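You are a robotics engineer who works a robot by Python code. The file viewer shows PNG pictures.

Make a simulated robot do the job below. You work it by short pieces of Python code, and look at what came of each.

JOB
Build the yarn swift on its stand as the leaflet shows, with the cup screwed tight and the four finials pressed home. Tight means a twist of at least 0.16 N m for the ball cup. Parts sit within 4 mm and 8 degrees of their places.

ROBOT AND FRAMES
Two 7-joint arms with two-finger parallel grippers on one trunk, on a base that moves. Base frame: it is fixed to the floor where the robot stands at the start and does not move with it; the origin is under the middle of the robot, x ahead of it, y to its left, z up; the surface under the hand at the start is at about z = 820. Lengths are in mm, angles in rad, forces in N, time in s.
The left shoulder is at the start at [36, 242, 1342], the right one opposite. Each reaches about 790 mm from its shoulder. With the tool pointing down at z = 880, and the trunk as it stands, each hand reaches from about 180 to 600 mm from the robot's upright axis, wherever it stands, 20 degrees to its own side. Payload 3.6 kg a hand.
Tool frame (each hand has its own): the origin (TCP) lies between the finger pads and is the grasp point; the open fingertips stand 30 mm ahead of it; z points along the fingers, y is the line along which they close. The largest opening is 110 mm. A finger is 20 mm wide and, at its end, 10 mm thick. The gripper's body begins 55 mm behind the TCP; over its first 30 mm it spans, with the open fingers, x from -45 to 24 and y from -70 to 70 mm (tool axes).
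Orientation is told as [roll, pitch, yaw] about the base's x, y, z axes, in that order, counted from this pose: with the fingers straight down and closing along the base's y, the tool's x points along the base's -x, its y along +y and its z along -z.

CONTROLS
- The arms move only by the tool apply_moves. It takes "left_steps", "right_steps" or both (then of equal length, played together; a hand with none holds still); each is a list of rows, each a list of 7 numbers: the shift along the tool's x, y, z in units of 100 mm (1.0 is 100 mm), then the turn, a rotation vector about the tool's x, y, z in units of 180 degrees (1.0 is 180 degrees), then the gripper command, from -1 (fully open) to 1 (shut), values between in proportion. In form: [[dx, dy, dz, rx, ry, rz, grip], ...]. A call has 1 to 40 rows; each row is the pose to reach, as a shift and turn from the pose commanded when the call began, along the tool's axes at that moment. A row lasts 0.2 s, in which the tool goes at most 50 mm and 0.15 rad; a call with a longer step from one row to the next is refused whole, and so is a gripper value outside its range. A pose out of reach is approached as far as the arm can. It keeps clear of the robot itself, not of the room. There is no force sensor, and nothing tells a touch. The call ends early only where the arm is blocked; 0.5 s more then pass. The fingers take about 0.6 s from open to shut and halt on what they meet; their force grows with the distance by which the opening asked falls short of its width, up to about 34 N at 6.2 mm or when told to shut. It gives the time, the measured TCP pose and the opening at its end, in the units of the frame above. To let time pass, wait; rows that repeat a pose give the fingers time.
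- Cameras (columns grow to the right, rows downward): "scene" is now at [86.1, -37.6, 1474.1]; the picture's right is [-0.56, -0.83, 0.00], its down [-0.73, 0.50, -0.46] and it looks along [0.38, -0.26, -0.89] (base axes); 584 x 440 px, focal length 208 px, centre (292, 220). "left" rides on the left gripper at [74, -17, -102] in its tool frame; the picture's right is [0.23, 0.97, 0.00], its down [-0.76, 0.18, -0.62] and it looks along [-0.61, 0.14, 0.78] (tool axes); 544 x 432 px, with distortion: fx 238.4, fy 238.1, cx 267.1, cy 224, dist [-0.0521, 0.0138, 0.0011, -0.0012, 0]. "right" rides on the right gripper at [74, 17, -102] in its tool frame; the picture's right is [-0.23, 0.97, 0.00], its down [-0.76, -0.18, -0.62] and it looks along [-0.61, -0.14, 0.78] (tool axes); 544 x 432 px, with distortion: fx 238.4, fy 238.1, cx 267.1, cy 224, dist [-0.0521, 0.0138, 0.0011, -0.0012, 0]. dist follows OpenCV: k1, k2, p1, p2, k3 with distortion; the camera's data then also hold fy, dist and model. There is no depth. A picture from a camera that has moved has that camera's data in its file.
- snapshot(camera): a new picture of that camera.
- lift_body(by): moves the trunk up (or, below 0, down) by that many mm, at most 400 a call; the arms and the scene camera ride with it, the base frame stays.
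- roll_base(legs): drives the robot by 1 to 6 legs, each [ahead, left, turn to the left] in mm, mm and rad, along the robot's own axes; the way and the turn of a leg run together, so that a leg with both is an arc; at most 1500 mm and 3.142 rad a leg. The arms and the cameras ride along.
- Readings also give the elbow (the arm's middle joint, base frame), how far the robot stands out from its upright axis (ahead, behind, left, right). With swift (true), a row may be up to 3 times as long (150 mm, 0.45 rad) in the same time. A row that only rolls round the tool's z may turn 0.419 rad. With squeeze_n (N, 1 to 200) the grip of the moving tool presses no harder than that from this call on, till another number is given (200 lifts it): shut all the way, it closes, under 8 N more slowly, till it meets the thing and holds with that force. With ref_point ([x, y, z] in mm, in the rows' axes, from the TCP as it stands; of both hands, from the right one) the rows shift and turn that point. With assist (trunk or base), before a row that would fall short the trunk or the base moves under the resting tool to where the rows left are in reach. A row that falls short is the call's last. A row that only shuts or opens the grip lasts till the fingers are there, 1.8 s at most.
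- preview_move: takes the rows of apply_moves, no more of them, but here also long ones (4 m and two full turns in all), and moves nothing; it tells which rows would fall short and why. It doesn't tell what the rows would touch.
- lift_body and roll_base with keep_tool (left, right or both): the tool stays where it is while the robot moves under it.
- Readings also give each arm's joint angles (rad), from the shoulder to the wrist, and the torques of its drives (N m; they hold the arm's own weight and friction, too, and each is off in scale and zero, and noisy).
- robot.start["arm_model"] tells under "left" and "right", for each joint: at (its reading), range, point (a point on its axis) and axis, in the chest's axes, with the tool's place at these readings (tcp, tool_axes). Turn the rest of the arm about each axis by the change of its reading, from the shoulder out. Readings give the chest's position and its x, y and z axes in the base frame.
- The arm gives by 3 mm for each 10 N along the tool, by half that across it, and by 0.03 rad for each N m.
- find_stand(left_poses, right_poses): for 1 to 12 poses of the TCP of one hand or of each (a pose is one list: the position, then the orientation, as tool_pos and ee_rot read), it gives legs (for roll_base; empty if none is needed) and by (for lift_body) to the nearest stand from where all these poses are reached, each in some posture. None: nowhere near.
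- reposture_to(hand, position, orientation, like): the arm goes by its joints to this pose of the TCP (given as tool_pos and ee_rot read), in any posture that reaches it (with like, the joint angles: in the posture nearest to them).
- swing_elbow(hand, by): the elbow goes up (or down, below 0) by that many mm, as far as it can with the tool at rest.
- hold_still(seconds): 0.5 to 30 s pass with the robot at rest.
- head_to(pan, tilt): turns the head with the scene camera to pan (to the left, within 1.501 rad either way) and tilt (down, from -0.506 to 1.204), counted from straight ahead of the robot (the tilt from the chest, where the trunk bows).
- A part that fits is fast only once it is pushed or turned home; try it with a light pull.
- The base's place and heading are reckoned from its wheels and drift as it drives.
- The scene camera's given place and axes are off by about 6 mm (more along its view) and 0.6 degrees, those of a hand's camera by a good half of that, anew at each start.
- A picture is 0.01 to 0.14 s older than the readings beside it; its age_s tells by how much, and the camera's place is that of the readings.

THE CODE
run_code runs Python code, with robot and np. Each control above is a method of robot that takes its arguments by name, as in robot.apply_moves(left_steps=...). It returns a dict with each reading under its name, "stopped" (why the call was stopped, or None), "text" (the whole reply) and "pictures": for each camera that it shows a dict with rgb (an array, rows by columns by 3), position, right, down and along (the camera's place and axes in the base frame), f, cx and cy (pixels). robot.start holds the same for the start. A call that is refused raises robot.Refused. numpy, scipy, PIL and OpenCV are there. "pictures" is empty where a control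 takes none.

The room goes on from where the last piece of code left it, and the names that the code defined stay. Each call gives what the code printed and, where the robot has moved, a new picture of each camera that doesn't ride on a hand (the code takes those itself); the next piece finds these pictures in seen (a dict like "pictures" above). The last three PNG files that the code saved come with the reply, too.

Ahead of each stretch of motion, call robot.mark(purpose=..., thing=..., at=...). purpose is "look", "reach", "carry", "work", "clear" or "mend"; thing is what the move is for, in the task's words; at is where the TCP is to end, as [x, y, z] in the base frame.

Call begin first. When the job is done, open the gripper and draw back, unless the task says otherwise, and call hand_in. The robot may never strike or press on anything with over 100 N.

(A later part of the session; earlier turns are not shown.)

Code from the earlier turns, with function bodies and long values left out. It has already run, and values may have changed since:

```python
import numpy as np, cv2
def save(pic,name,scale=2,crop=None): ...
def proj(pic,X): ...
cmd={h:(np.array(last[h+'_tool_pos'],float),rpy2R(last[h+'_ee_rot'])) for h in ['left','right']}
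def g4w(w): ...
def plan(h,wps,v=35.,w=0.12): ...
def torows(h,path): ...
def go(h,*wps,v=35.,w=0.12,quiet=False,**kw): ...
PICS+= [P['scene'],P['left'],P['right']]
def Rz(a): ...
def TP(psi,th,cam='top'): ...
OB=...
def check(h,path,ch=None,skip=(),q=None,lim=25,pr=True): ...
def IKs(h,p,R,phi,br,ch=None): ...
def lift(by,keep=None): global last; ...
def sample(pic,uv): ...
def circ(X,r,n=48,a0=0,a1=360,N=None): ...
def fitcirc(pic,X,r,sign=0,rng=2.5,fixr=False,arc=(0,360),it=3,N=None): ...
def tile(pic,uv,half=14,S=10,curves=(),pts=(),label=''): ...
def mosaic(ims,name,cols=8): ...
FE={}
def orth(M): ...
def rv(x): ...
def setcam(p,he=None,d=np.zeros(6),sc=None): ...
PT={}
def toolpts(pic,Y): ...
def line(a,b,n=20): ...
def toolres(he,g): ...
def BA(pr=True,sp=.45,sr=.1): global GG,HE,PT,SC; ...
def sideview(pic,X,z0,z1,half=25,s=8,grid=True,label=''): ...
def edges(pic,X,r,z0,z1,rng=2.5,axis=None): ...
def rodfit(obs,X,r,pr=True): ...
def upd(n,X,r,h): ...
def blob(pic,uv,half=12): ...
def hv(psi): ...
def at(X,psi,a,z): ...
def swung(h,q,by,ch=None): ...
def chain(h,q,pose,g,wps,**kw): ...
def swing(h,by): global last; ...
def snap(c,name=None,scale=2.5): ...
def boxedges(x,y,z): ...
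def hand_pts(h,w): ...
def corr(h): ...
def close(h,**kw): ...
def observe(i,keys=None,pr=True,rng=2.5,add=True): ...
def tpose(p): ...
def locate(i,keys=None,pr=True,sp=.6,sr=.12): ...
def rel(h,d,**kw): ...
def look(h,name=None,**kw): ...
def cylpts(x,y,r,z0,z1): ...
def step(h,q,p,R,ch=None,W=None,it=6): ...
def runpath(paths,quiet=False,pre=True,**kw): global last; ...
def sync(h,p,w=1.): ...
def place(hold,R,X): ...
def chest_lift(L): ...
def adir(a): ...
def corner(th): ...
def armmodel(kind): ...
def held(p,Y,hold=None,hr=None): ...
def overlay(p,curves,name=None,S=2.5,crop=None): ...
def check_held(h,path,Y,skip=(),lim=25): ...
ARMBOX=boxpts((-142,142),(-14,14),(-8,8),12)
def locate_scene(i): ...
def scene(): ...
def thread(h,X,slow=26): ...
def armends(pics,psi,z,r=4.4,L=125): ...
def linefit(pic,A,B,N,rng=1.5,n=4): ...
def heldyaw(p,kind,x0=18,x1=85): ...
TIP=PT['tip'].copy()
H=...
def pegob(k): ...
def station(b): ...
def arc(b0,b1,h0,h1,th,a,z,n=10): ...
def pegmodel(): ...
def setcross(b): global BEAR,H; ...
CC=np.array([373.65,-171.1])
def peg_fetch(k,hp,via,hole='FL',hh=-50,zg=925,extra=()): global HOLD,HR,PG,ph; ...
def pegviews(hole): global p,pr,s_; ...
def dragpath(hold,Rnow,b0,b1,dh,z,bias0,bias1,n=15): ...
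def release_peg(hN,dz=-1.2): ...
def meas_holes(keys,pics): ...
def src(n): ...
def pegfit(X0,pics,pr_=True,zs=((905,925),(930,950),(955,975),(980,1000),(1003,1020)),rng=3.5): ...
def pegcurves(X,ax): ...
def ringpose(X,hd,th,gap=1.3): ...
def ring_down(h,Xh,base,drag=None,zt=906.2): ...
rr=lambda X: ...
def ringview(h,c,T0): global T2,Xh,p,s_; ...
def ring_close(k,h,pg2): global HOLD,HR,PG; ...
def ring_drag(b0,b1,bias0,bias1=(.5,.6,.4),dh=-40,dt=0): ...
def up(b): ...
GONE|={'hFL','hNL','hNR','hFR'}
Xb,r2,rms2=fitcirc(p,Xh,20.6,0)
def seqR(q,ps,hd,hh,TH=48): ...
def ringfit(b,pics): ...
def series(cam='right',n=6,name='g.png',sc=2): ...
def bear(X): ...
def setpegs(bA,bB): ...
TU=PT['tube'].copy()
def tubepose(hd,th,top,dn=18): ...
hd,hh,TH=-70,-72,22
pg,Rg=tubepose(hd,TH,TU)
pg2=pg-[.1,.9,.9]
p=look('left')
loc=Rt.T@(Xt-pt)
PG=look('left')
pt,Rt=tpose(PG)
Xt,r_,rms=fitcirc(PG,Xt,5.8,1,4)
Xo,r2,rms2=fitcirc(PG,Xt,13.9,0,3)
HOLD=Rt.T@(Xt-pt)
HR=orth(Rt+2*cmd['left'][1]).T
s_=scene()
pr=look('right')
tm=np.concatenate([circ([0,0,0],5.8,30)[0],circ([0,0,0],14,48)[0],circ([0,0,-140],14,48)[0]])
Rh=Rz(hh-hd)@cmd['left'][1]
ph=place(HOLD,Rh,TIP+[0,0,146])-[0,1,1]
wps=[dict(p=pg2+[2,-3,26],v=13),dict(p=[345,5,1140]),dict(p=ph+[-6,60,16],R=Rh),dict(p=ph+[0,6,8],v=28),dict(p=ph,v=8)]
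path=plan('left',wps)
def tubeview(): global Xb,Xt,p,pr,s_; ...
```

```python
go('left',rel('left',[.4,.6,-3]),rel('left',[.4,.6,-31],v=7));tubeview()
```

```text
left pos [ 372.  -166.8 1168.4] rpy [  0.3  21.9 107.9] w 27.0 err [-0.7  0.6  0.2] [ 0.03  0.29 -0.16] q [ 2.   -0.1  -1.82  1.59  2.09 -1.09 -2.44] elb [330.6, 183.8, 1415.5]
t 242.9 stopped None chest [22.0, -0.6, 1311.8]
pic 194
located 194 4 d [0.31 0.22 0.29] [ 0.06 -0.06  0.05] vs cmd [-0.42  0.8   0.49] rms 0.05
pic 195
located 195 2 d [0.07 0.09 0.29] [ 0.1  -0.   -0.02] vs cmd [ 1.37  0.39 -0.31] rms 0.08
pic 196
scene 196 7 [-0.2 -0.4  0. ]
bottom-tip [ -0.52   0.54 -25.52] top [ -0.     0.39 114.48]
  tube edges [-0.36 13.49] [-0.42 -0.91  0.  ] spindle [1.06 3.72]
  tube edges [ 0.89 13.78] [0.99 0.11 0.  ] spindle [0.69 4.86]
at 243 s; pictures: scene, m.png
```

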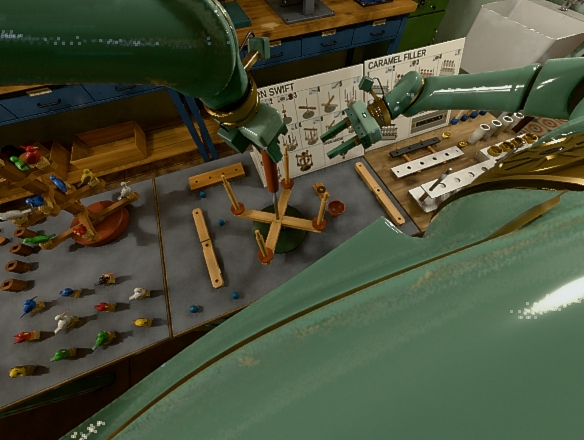

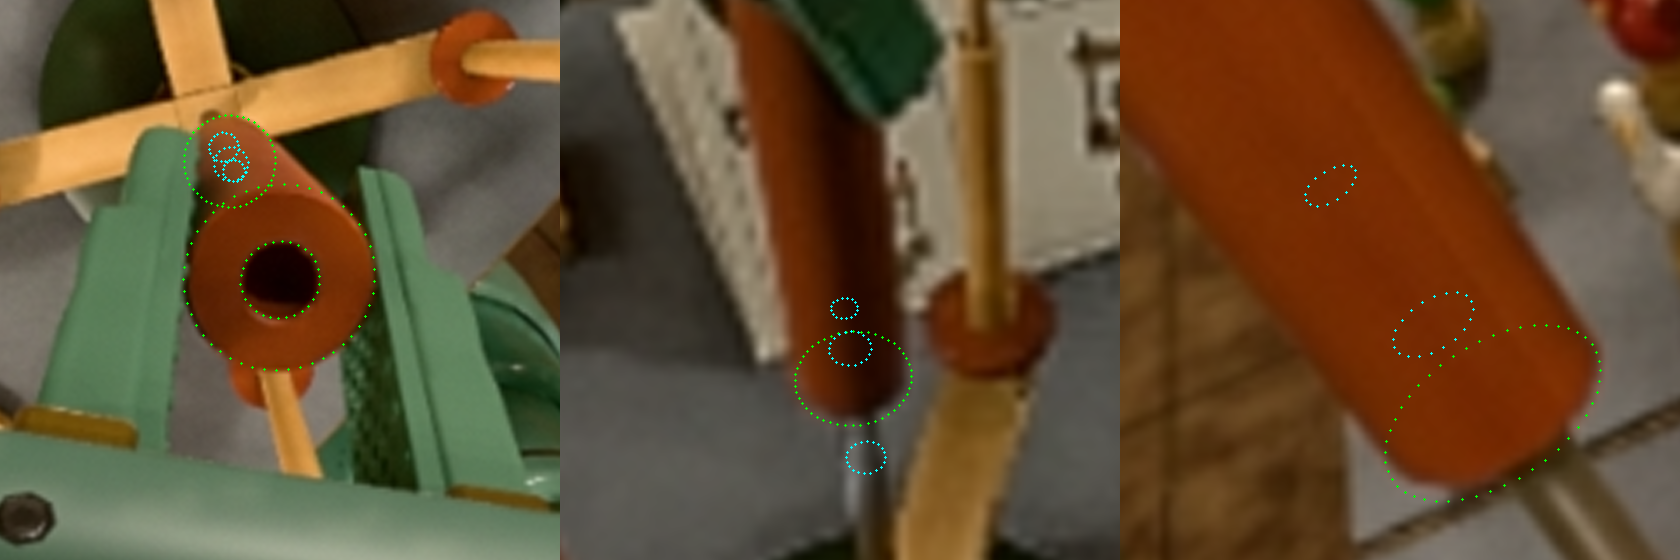

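```python
wps=[rel('left',[0,-.1,-140],v=22),rel('left',[0,-.2,-150.3],v=4)]
check('left',plan('left',wps),lim=35,skip=('spindle',))
go('left',*wps)
p=look('left');pr=look('right');s_=scene();Xb=held(p,[0,0,-140]);Xt=held(p,[0,0,0]);print(Xb,Xt)
c=[held(p,tm),np.r_[circ(TIP,3,16)[0],circ(TIP-[0,0,15],5,20)[0]]]
mosaic([tile(p,proj(p,Xt),80,3.5,c),tile(pr,proj(pr,Xb),28,10,c),tile(pr,proj(pr,Xt),35,8,c)],'m.png',3)
```

```text
rows 10 ikerr 0.0 margin [1.01 0.27 0.65 0.91 0.84 1.78 0.58] min|j6| 1.03 qend [ 1.56 -0.12 -1.87  1.52  1.62 -1.09 -2.36] elbow [ 346.  177. 1280.]
  clear: []
left pos [ 370.5 -166.9 1017.3] rpy [  0.3  21.9 107.9] w 27.0 err [-2.2  0.7 -0.6] [ 0.03  0.29 -0.16] q [ 1.74 -0.18 -2.05  1.53  1.73 -0.86 -2.39] elb [342.3, 158.4, 1325.4]
t 245.3 stopped None chest [22.4, -0.3, 1310.3]
pic 197
located 197 1 d [1.13 0.43 0.95] [ 0.19 -0.28 -0.1 ] vs cmd [-1.11  1.11  0.35] rms 0.13
pic 198
located 198 1 d [0.08 0.16 0.24] [ 0.1  -0.02 -0.02] vs cmd [ 1.38  0.46 -0.36] rms 0.04
pic 199
scene 199 7 [-0.4 -0.2  0.3]
[ 372.96199473 -170.62659743  885.85397568] [ 372.94116424 -171.08978796 1025.85320789]
at 245 s; pictures: scene, m.png
```

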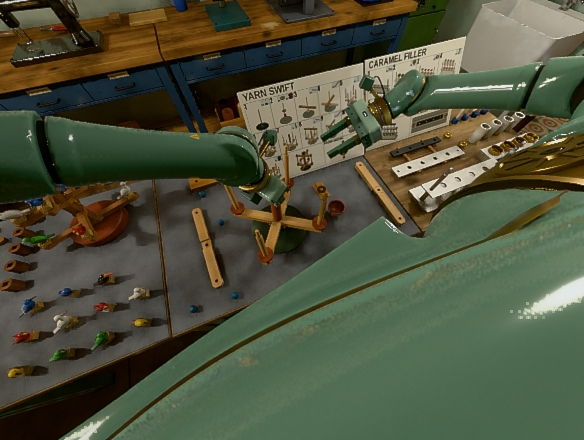

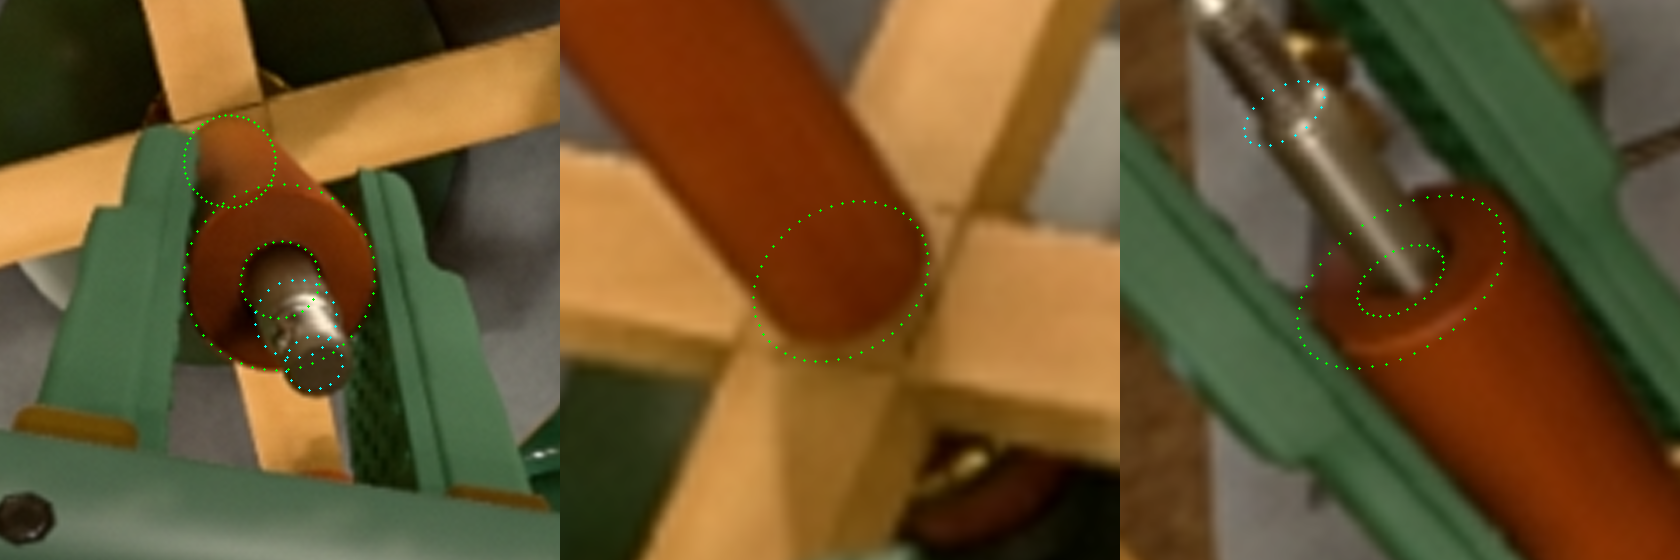

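```python
for n in ['armmodel','heldyaw','armends','adir','linefit']: src(n)
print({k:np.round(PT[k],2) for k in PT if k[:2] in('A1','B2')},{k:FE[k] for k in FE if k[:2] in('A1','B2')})
OB['tubeS']=('cyl',CC[0],CC[1],14,885,1025.6)
hA=np.degrees(np.arctan2(*(PT['A1f']-PT['A1n'])[:2][::-1]));cA=(PT['A1f']+PT['A1n'])/2;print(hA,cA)
TH=40;a_,dn=corner(TH)
pg=at(cA,hA,36+a_,819.8+1.8+dn);Rg=TP(hA,TH)
pb=cmd['left'][0]+[0,55,50]
w1=[dict(w=44,n=3),dict(p=pb,v=20)]
w2=[dict(p=[385,0,1050],R=TP(-45,30)),dict(p=[400,55,930],R=Rg),dict(p=pg+[0,0,22],v=30)]
path=plan('left',w1+w2+[dict(p=pg)]);q=check('left',path[2:],lim=35);print(robot.preview_move(left_steps=torows('left',path))['text'][:300])
hh=-47.1;Rh=TP(hh,TH);ph=at(CC,hh,36+a_,1066+1.8+dn)
w3=[dict(p=pg+[0,0,30],v=15),dict(p=[395,30,1030]),dict(p=[375,-40,1115],R=TP(-30,TH)),dict(p=ph+[0,0,12],R=Rh),dict(p=ph),dict(p=ph-[0,0,40.4])]
chain('left',q,(pg,Rg),g4w(27),w3,lim=35)
path=plan('left',w1+w2+[dict(p=pg)]+w3);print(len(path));print(robot.preview_move(left_steps=torows('left',path[::2]))['text'][:400])
```

```text
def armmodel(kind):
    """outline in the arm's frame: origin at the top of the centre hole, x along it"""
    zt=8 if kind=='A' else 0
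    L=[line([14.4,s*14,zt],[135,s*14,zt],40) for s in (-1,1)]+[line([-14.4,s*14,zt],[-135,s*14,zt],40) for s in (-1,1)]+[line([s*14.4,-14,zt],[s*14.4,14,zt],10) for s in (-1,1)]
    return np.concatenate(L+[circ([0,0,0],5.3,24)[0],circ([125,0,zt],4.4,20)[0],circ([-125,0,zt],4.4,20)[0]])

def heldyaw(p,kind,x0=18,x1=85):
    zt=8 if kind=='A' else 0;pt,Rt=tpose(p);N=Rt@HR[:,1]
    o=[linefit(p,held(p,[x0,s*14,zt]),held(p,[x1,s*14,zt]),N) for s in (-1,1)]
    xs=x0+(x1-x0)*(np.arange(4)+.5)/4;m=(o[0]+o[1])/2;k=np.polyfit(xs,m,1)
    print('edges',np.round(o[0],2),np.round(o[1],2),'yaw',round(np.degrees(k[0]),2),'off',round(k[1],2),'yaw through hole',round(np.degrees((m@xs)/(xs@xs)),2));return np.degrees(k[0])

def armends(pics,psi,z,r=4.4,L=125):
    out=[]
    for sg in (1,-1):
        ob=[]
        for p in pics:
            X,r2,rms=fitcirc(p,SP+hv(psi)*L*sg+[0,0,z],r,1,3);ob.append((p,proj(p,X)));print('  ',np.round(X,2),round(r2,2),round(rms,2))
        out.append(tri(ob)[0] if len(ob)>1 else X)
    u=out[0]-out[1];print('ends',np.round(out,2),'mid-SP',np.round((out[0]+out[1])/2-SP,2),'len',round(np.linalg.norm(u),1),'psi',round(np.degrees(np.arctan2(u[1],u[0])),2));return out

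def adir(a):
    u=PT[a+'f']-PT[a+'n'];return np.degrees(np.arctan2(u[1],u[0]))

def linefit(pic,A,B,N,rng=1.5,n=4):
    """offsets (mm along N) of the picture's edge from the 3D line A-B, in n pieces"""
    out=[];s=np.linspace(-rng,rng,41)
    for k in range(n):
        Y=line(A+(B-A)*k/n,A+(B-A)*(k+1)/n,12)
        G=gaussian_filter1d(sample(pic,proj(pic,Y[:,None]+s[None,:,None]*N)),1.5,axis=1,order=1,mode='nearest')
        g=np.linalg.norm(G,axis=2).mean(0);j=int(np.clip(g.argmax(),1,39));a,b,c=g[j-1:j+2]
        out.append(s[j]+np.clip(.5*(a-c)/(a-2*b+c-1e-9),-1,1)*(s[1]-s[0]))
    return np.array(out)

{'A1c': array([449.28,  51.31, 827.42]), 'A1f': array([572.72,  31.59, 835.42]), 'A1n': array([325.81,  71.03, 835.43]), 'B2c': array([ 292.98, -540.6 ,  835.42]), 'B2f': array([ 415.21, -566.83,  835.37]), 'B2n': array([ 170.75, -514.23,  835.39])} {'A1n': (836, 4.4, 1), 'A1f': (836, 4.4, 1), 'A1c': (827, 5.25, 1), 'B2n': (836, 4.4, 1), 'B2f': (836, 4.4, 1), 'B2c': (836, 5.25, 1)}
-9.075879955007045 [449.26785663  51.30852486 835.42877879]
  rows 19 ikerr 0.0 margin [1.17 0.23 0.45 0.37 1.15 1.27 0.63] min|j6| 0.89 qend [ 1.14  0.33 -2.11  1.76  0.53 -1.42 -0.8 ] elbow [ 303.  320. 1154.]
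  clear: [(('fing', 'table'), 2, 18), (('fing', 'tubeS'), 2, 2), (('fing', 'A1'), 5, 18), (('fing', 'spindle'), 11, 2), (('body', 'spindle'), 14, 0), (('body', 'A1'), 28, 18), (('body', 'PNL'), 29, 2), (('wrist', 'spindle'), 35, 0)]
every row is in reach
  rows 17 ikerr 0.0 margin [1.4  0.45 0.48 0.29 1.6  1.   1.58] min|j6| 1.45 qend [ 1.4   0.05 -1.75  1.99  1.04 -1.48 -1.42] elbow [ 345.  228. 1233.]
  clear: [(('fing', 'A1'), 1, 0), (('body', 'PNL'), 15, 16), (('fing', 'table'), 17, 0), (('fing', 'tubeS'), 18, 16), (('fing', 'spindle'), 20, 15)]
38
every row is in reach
at 245 s; pictures: scene
```

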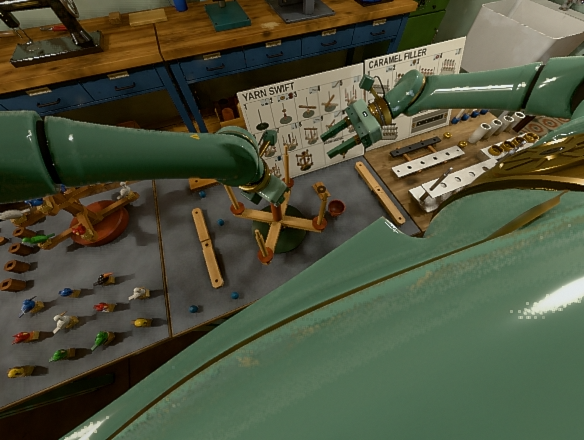

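```python
p0=cmd['left'][0];pb=p0+[0,62,58]
w1=[dict(w=48,n=3),dict(p=p0+[-6,19,28],v=18),dict(p=pb,v=28)]
w2=[dict(p=[385,5,1040],R=TP(-45,30)),dict(p=[400,55,930],R=Rg,w=44),dict(p=pg+[0,0,22],v=30)]
path=plan('left',w1+w2+[dict(p=pg)]);q=check('left',path[2:],lim=35)
robot.mark(purpose='clear',thing='red tube',at=list(map(float,pb)))
go('left',*w1)
pa=look('left');pr=look('right');s0=scene()
robot.mark(purpose='reach',thing='upper arm A',at=list(map(float,pg)))
go('left',*w2)
p=look('left');s_=scene();pr2=look('right');pt,Rt=tpose(p)
Xc=fitcirc(p,PT['A1c'],5.25,1);Xf=fitcirc(p,PT['A1f'],4.4,1);print(Xc,Xf,PT['A1c'],PT['A1f'])
print('centre in hand frame',np.round([(Xc[0]-pt)@hv(hA),(Xc[0]-pt)@hv(hA+90)],2),36+a_,'z',pt[2]-pg[2],'yaw',np.degrees(np.arctan2(Rt[1,1],Rt[0,1]))+90-hA)
tS=np.concatenate([circ([*TIP[:2],1025.6],14,48)[0],circ([*CC,885.6],14,48)[0]]) if len(CC)==2 else None
mosaic([tile(p,(272,216),216,1.3,[]),tile(pr2,proj(pr2,np.r_[CC[:2],960]),93.6,3,[tS]),tile(pa,(272,216),216,1.3,[tS])],'m.png',3)
```

```text
rows 19 ikerr 0.0 margin [1.17 0.23 0.45 0.37 1.13 1.27 0.63] min|j6| 0.89 qend [ 1.14  0.33 -2.11  1.76  0.53 -1.42 -0.81] elbow [ 302.  320. 1154.]
  clear: [(('fing', 'table'), 2, 18), (('fing', 'A1'), 5, 18), (('fing', 'tubeS'), 10, 1), (('body', 'spindle'), 14, 0), (('fing', 'spindle'), 19, 1), (('body', 'A1'), 28, 18), (('body', 'PNL'), 32, 1), (('wrist', 'spindle'), 35, 0)]
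left pos [ 372.2 -104.1 1077.8] rpy [  0.1  21.9 107.9] w 48.1 err [-0.5  1.5  1.9] [ 0.09  0.09 -0.08] q [ 1.88  0.03 -2.02  1.79  1.75 -0.88 -2.37] elb [346.0, 225.8, 1382.9]
t 247.4 stopped None chest [20.8, -0.2, 1316.3]
pic 200
located 200 2 d [ 0.11 -0.02 -0.06] [-0.01 -0.03  0.02] vs cmd [-0.42  1.46  1.84] rms 0.07
pic 201
located 201 1 d [0.28 0.05 0.12] [ 0.04 -0.05 -0.08] vs cmd [0.58 1.05 0.32] rms 0.05
pic 202
scene 202 7 [-0.4  0.2  0.6]
left pos [401.9  58.9 875.5] rpy [ -0.2  40.1 170.7] w 44.2 err [-0.3  0.1  2.5] [ 0.16 -0.13 -0.04] q [ 1.26  0.3  -2.21  1.83  0.61 -1.44 -0.7 ] elb [318.5, 310.7, 1185.5]
t 250.4 stopped None chest [21.4, 1.0, 1311.3]
pic 203
located 203 1 d [0.3  0.49 0.01] [ 0.02 -0.01  0.02] vs cmd [-0.04  0.57  2.5 ] rms 0.03
pic 204
scene 204 6 [-0.1 -0.1  0.4]
pic 205
located 205 1 d [ 0.05 -0.06 -0.08] [-0.04 -0.01 -0.02] vs cmd [0.85 0.44 0.82] rms 0.02
(array([449.25090527,  51.24317449, 827.41512157]), 5.438486689569526, 0.1253356954688731) (array([573.64218114,  31.35850397, 835.42486155]), 4.668382965190651, 0.1788272273490159) [449.27753409  51.30582821 827.41512157] [572.7239749   31.58736018 835.42486155]
centre in hand frame [47.74 -0.63] 47.623183859406396 z 24.501353428375523 yaw -0.01708834034661244
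at 250 s; pictures: scene, m.png
```

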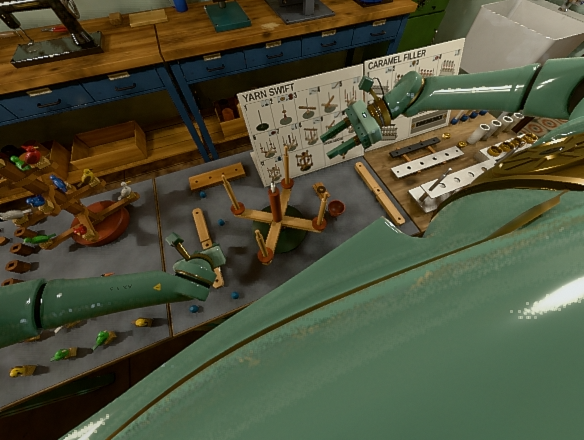

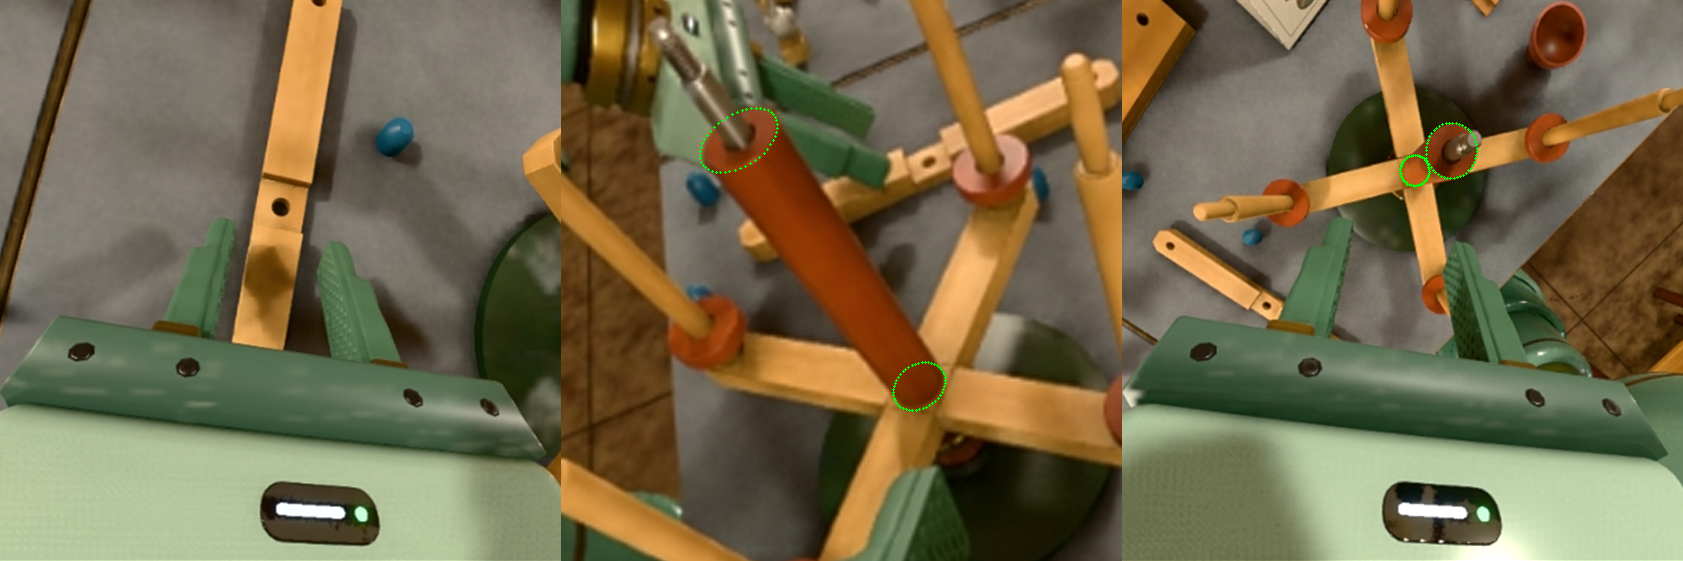

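```python
pg2=pg+hv(hA+90)*-.6+[0,0,-1.7]
go('left',dict(p=pg2+[0,0,8],v=16),dict(p=pg2,v=6),quiet=True);close('left')
PG=look('left',keys=['A1c','A1f']);pt,Rt=tpose(PG)
GONE|={'A1c','A1f','A1n'};OB.pop('A1')
Xc,r_,rms=fitcirc(PG,PT['A1c'],5.3,1);print(Xc,r_,rms)
HOLD=Rt.T@(Xc-pt);HR=orth(Rt+2*cmd['left'][1]).T@Rz(hA);print(HOLD)
heldyaw(PG,'A');am=armmodel('A')
pr=look('right');s_=scene()
print([fitcirc(q_,PT['A1f'],4.4,1) for q_ in (pr,s_)],held(PG,[125,0,8]))
mosaic([tile(PG,(272,216),216,2,[held(PG,am)])],'m.png',1)
```

```text
left pos [402.7  58.7 850.7] rpy [ -0.1  39.9 170.8] w 27.1 err [0.6 0.5 1.4] [ 0.05  0.06 -0.09] q [ 1.18  0.3  -2.18  1.76  0.55 -1.4  -0.75] elb [309.5, 310.7, 1168.6]
t 252.0 stopped None chest [21.5, 0.9, 1311.7]
pic 206
located 206 1 d [-0.57  0.28 -0.24] [0.01 0.02 0.01] vs cmd [-0.01  0.75  1.15] rms 0.03
[449.3322329   51.30512532 827.41512157] 5.380976152047205 0.12990631270429334
[21.88833882  0.08281061 48.35738973]
edges [0.11 0.12 0.08 0.11] [0.52 0.51 0.51 0.52] yaw -0.01 off 0.32 yaw through hole 0.3
pic 207
located 207 0 d [0. 0. 0.] [0. 0. 0.] vs cmd [0.9 0.5 0.7] rms None
pic 208
scene 208 4 [ 0.4 -0.6 -0.4]
[(array([570.90066451,  30.9987678 , 835.42486155]), 2.479231897059651, 0.13752741912776126), (array([573.55822459,  31.13364007, 835.42486155]), 3.7907625825467606, 0.048117490807342664)] [572.75514135  31.46343072 835.29502176]
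at 252 s; pictures: scene, m.png
```

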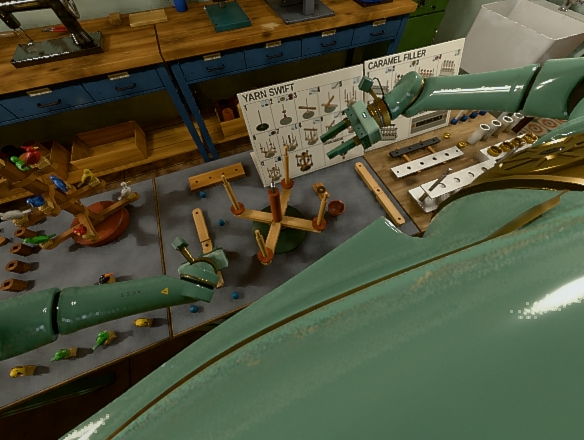

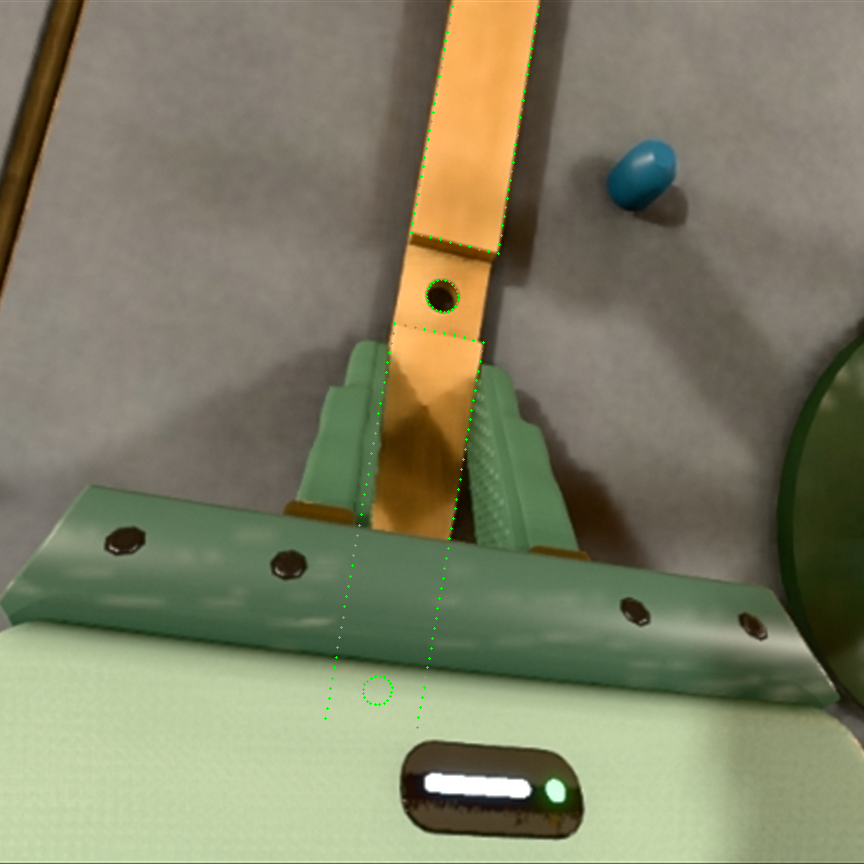

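```python
def topfit(X0,pics,z=(1031,1049),show=None):
    X=np.r_[X0[:2],1053.6]
    for it in range(3):
        A_=[];b_=[];hw=[];used=[]
        for q_ in pics:
            uv=proj(q_,X-[0,0,12])
            if not(6<uv[0]<q_['rgb'].shape[1]-6 and 6<uv[1]<400): continue
            o,w_,U=edges(q_,X,4,*z,2.6 if it==0 else 1.8);D=np.linalg.norm(q_['position']-X);wt=150/D*(1 if abs(w_-4)<.25+D/900 else .1)
            A_.append(U[:2]*wt);b_.append(o*wt);hw.append((round(o,2),round(w_,2)));used.append(q_)
        X[:2]+=np.linalg.lstsq(np.r_[np.array(A_),.03*np.eye(2)],np.r_[b_,0,0],rcond=None)[0]
    print(np.round(X,2),'r',round(np.linalg.norm(X[:2]-TIP[:2]),2),'b',round(np.degrees(np.arctan2(*(X[:2]-TIP[:2])[::-1])),2),hw)
    if show is not None:
        for q_ in used:
            hf=22*q_['f']/np.linalg.norm(q_['position']-X);show.append(tile(q_,proj(q_,X-[0,0,12]),hf,150.01/hf,[circ(X,3,20)[0],circ(X-[0,0,28],4,20)[0]])[:300,:300])
    return X
ts=[];pics=[PICS[i] for i in (200,201,205,202,204,191,194)]
TFR=topfit(H['FR'],pics,show=ts);TNL=topfit(H['NL'],pics,show=ts)
print(np.degrees(np.arctan2(*(TFR-TNL)[:2][::-1])),np.linalg.norm(TFR-TNL),(TFR+TNL)/2-TIP)
mosaic(ts,'m.png',6)
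```

```text
[ 458.48 -262.71 1053.6 ] r 124.5 b -47.06 [(-0.13, 4.01), (0.17, 3.95), (0.42, 2.93), (0.31, 2.8), (-0.11, 3.85), (0.09, 3.68)]
[ 289.78  -81.17 1053.6 ] r 123.32 b 132.86 [(-1.13, 4.38), (-0.1, 4.1), (0.09, 4.12), (-0.01, 4.55), (-0.08, 4.67), (-0.05, 4.13), (0.4, 5.16)]
-47.099269416674936 247.81712488621747 [ 0.46151261 -0.3783403  -8.21990787]
at 252 s; pictures: m.png
```

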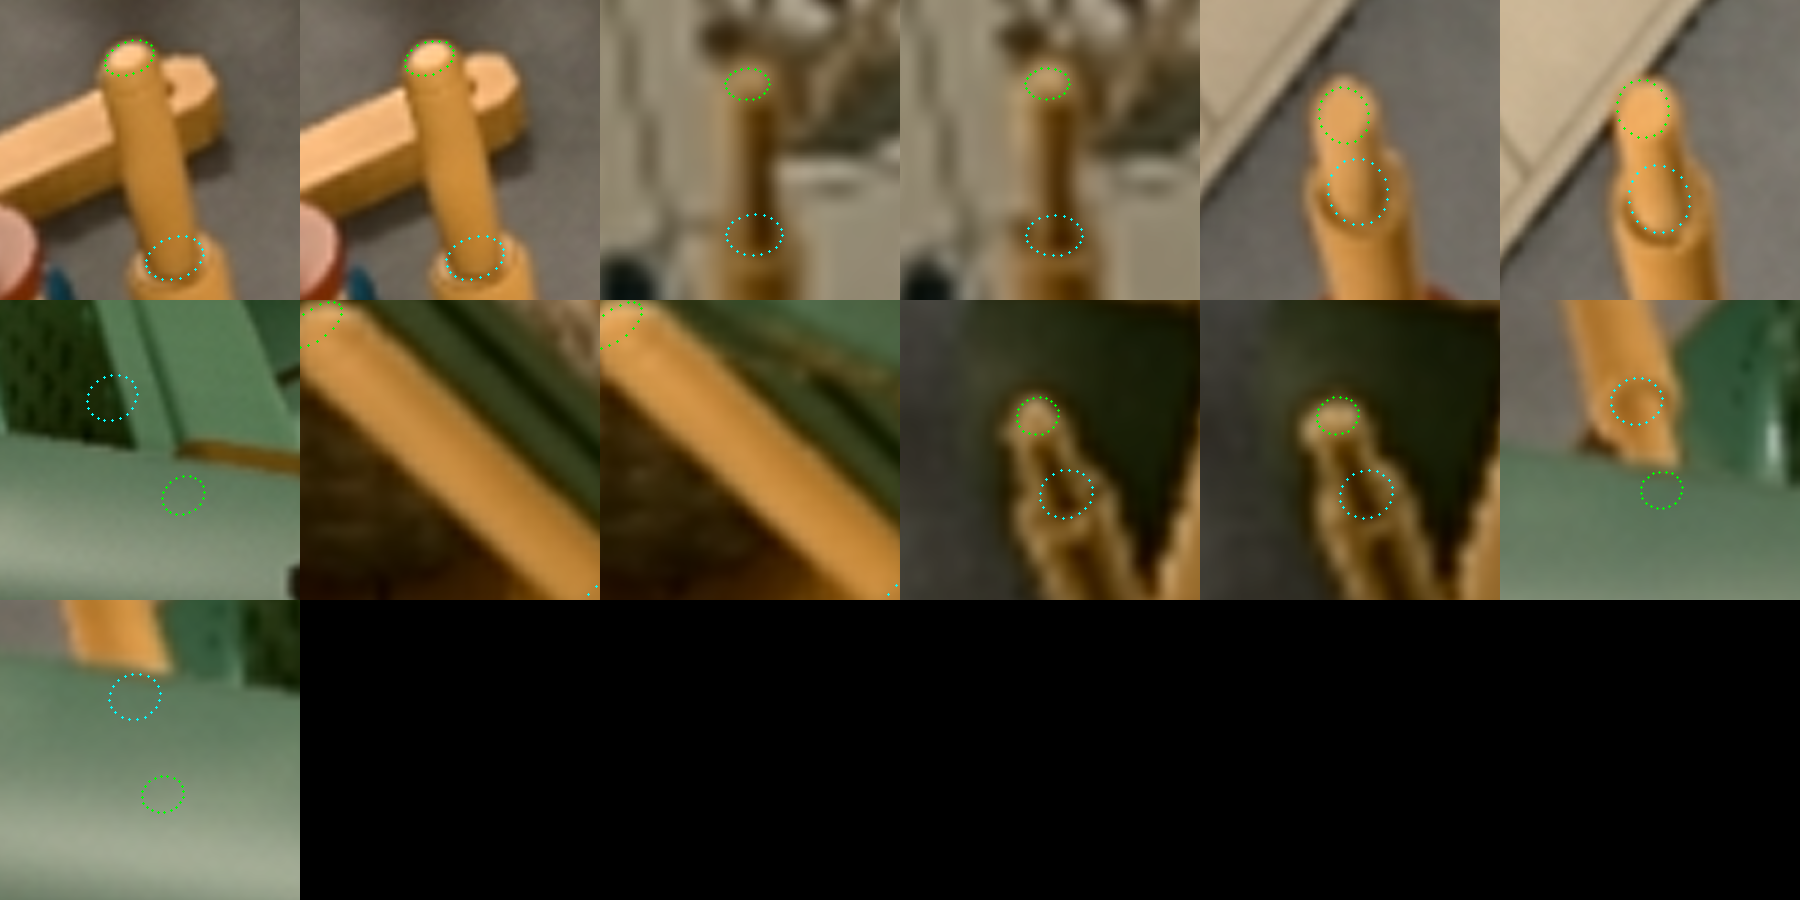

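```python
hh=-47.1;Rh=Rz(hh)@HR.T;bias=np.array([0,.9,1.2])
ph=place(HOLD,Rh,TIP+[0,0,4+7.6])-bias
Rg=cmd['left'][1]
wps=[dict(p=pg2+[0,0,26],v=13),dict(p=[392,28,1075]),dict(p=[368,-55,1120],R=Rz(-22)@Rg),dict(p=ph+[0,3,14],R=Rh,v=28),dict(p=ph,v=7)]
path=plan('left',wps);check('left',path,lim=30,skip=('table',));check_held('left',path,ARMBOX@HR.T+HOLD,lim=35)
robot.mark(purpose='carry',thing='upper arm A',at=list(map(float,place(HOLD,Rh,np.r_[TIP[:2],1033.2]))))
go('left',*wps)
def armview(h,kind,tops,z0=None):
    global p,pr,s_,Xc,Xe
    o='right' if h=='left' else 'left';zt=8 if kind=='A' else 0;am=armmodel(kind)
    p=look(h);pr=look(o);s_=scene();Xc=held(p,[0,0,0]);Xe=[held(p,[125,0,zt]),held(p,[-125,0,zt])]
    print('centre-tip',np.round(Xc-TIP,2),'fit',np.round(fitcirc(p,Xc,5.3,1)[0]-TIP,2),'far-top',np.round(Xe[0]-tops[0],2),'near-top',np.round(Xe[1]-tops[1],2));heldyaw(p,kind)
    for q_ in (pr,s_):
        for X,r in ((Xe[0],4.4),(Xc,5.3),(Xe[1],4.4)):
            uv=proj(q_,X)
            if 5<uv[0]<q_['rgb'].shape[1]-5 and 5<uv[1]<420:
                f_=fitcirc(q_,X,r,1,2.5);print('   other view hole - model',np.round(f_[0]-X,2),round(f_[1],2),round(f_[2],2))
    c=[held(p,am),np.concatenate([circ(TIP,3,16)[0]]+[circ(T,2.6,16)[0] for T in tops])]
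    mosaic([tile(p,proj(p,Xc),25,8,c),tile(pr,proj(pr,Xe[0]),40,5,c),tile(pr,proj(pr,Xc),40,5,c),tile(pr,proj(pr,Xe[1]),40,5,c),tile(p,(272,216),200,1,c),tile(s_,proj(s_,Xe[0]),20,10,c),tile(s_,proj(s_,Xc),20,10,c),tile(s_,proj(s_,Xe[1]),20,10,c)],'m.png',4)
TNL=TIP+hv(132.9)*124.3;TNL[2]=1053.6
armview('left','A',[TFR,TNL])
```

```text
rows 19 ikerr 0.0 margin [1.39 0.44 0.44 0.28 1.59 0.95 1.59] min|j6| 1.44 qend [ 1.47  0.04 -1.69  2.02  1.16 -1.53 -1.41] elbow [ 349.  226. 1259.]
  clear: [(('fing', 'spindle'), 22, 18)]
  clear: [(('held', 'spindle'), 2, 18), (('held', 'PFR'), 9, 18), (('held', 'PNL'), 9, 18), (('held', 'table'), 11, 0), (('held', 'PFL'), 20, 9)]
left pos [ 341.2 -137.  1096.1] rpy [  0.1  39.6 133.3] w 27.1 err [0.  0.4 0.9] [0.17 0.3  0.38] q [ 1.54  0.03 -1.74  2.02  1.16 -1.47 -1.37] elb [355.2, 222.5, 1277.2]
t 256.3 stopped None chest [21.4, 0.8, 1311.7]
pic 209
located 209 4 d [ 0.04 -0.03  0.21] [-0.06 -0.   -0.03] vs cmd [0.06 0.32 1.1 ] rms 0.08
pic 210
located 210 0 d [0. 0. 0.] [0. 0. 0.] vs cmd [0.9 0.4 0.6] rms None
pic 211
scene 211 4 [ 0.3 -0.6 -0.3]
centre-tip [ 0.16 -0.34 11.26] fit [ 0.05 -0.42 11.26] far-top [ 1.04 -0.25 26.87] near-top [-0.84 -0.37 28.09]
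edges [0.12 0.19 0.07 0.13] [0.57 0.54 0.43 0.33] yaw -0.16 off 0.44 yaw through hole 0.27
   other view hole - model [0.57 0.1  0.  ] 6.35 0.3
   other view hole - model [-0.06 -0.27  0.  ] 4.14 0.06
   other view hole - model [ 1.25 -0.48  0.  ] 4.35 0.14
   other view hole - model [ 0.59 -0.27  0.  ] 4.44 0.06
at 256 s; pictures: scene, m.png
```

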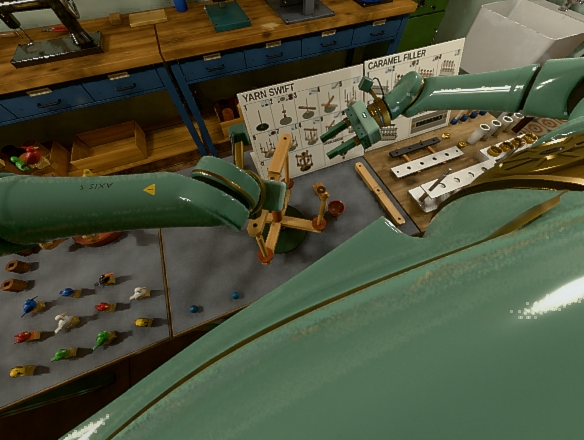

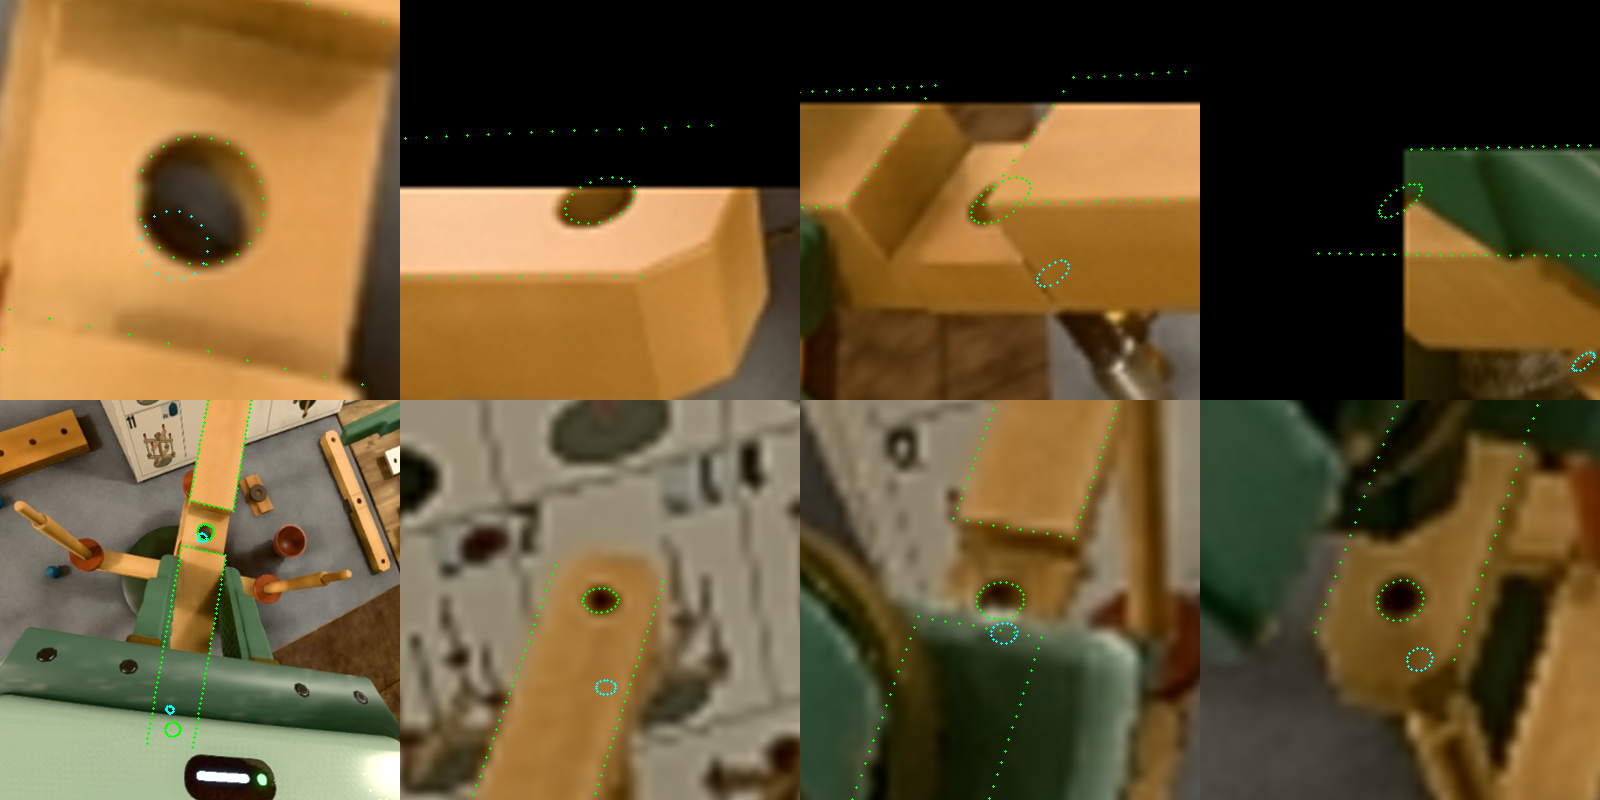

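```python
def armmove(h,d,dyaw=0,tilt=None,**kw):
    R1=Rz(dyaw)@cmd[h][1]
    if tilt is not None: R1=rv(np.radians(tilt))@R1
    X=cmd[h][0]+cmd[h][1]@HOLD+np.array(d,float);return dict(p=X-R1@HOLD,R=R1,**kw)
go('left',armmove('left',[0,.3,-9],-.25,v=3.5));armview('left','A',[TFR,TNL])
```

```text
left pos [ 341.1 -136.6 1086. ] rpy [  0.1  40.1 132.8] w 27.1 err [-0.2  0.3 -0.2] [-0.14 -0.05  0.09] q [ 1.51  0.04 -1.75  2.02  1.12 -1.46 -1.38] elb [351.1, 226.3, 1271.4]
t 257.2 stopped None chest [21.4, 0.8, 1311.7]
pic 212
located 212 4 d [-0.14  0.37  0.03] [-0.    0.01 -0.02] vs cmd [-0.37  0.68 -0.19] rms 0.08
pic 213
located 213 0 d [0. 0. 0.] [0. 0. 0.] vs cmd [0.9 0.4 0.6] rms None
pic 214
scene 214 4 [ 0.3 -0.5 -0.3]
centre-tip [-0.31  0.06  1.33] fit [-0.38  0.07  1.33] far-top [-0.32 -0.61 17.84] near-top [-0.51  0.86 17.26]
edges [0.13 0.2  0.1  0.03] [0.57 0.56 0.44 0.35] yaw -0.21 off 0.48 yaw through hole 0.27
   other view hole - model [-0.08  1.97  0.  ] 4.94 0.14
   other view hole - model [0.15 2.22 0.  ] 6.25 0.19
   other view hole - model [-1.85  3.59  0.  ] 4.2 0.32
   other view hole - model [ 0.83 -0.7   0.  ] 3.87 0.1
   other view hole - model [ 1.3  -0.56  0.  ] 4.78 0.08
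   other view hole - model [ 0.96 -0.18  0.  ] 4.34 0.06
at 257 s; pictures: scene, m.png
```

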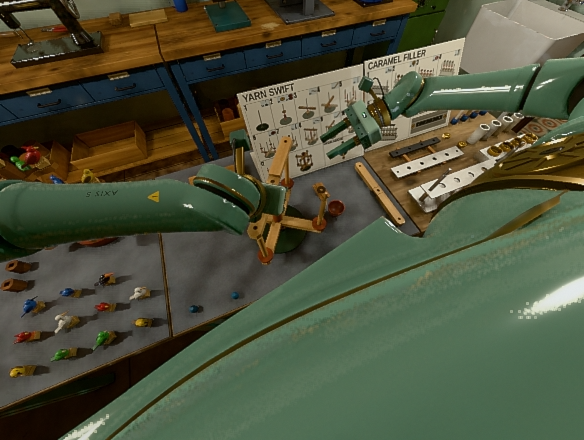

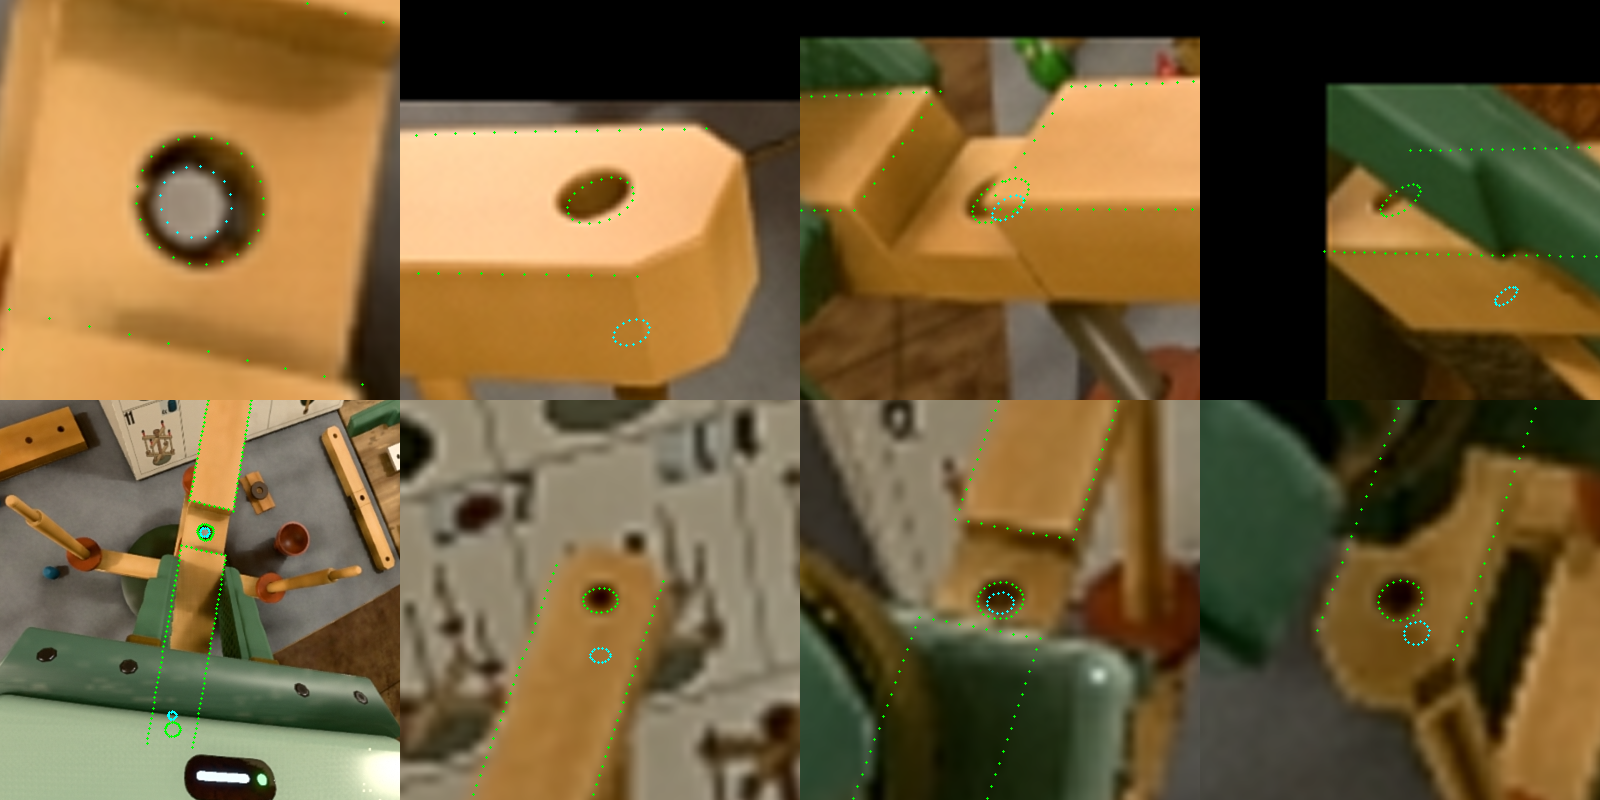

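```python
go('left',armmove('left',[.2,0,-8],.1,v=2));armview('left','A',[TFR,TNL])
```

```text
left pos [ 340.4 -136.  1079.4] rpy [ -0.1  40.1 132.8] w 27.1 err [-1.1  1.   1.2] [-0.08 -0.11  0.07] q [ 1.5   0.04 -1.77  2.01  1.1  -1.45 -1.38] elb [350.4, 226.8, 1264.4]
t 258.5 stopped None chest [21.4, 0.7, 1311.7]
pic 215
located 215 4 d [-0.14  0.11 -0.09] [-0.02  0.02 -0.03] vs cmd [-1.21  1.07  1.09] rms 0.09
pic 216
located 216 0 d [0. 0. 0.] [0. 0. 0.] vs cmd [0.9 0.4 0.6] rms None
pic 217
scene 217 4 [ 0.3 -0.5 -0.3]
centre-tip [-0.95  0.45 -5.39] fit [-0.89  0.47 -5.39] far-top [-0.86 -0.12 11.12] near-top [-1.26  1.15 10.53]
edges [0.13 0.13 0.11 0.06] [0.52 0.51 0.44 0.4 ] yaw -0.11 off 0.39 yaw through hole 0.27
   other view hole - model [-0.24 -0.46  0.  ] 4.83 0.13
   other view hole - model [ 0.16 -0.66  0.  ] 5.22 0.35
   other view hole - model [-0.16 -0.61  0.  ] 4.05 0.31
   other view hole - model [ 0.58 -0.27  0.  ] 3.93 0.08
   other view hole - model [-0.66  0.05  0.  ] 2.32 0.07
   other view hole - model [ 1.37 -0.43  0.  ] 4.34 0.11
at 259 s; pictures: scene, m.png
```

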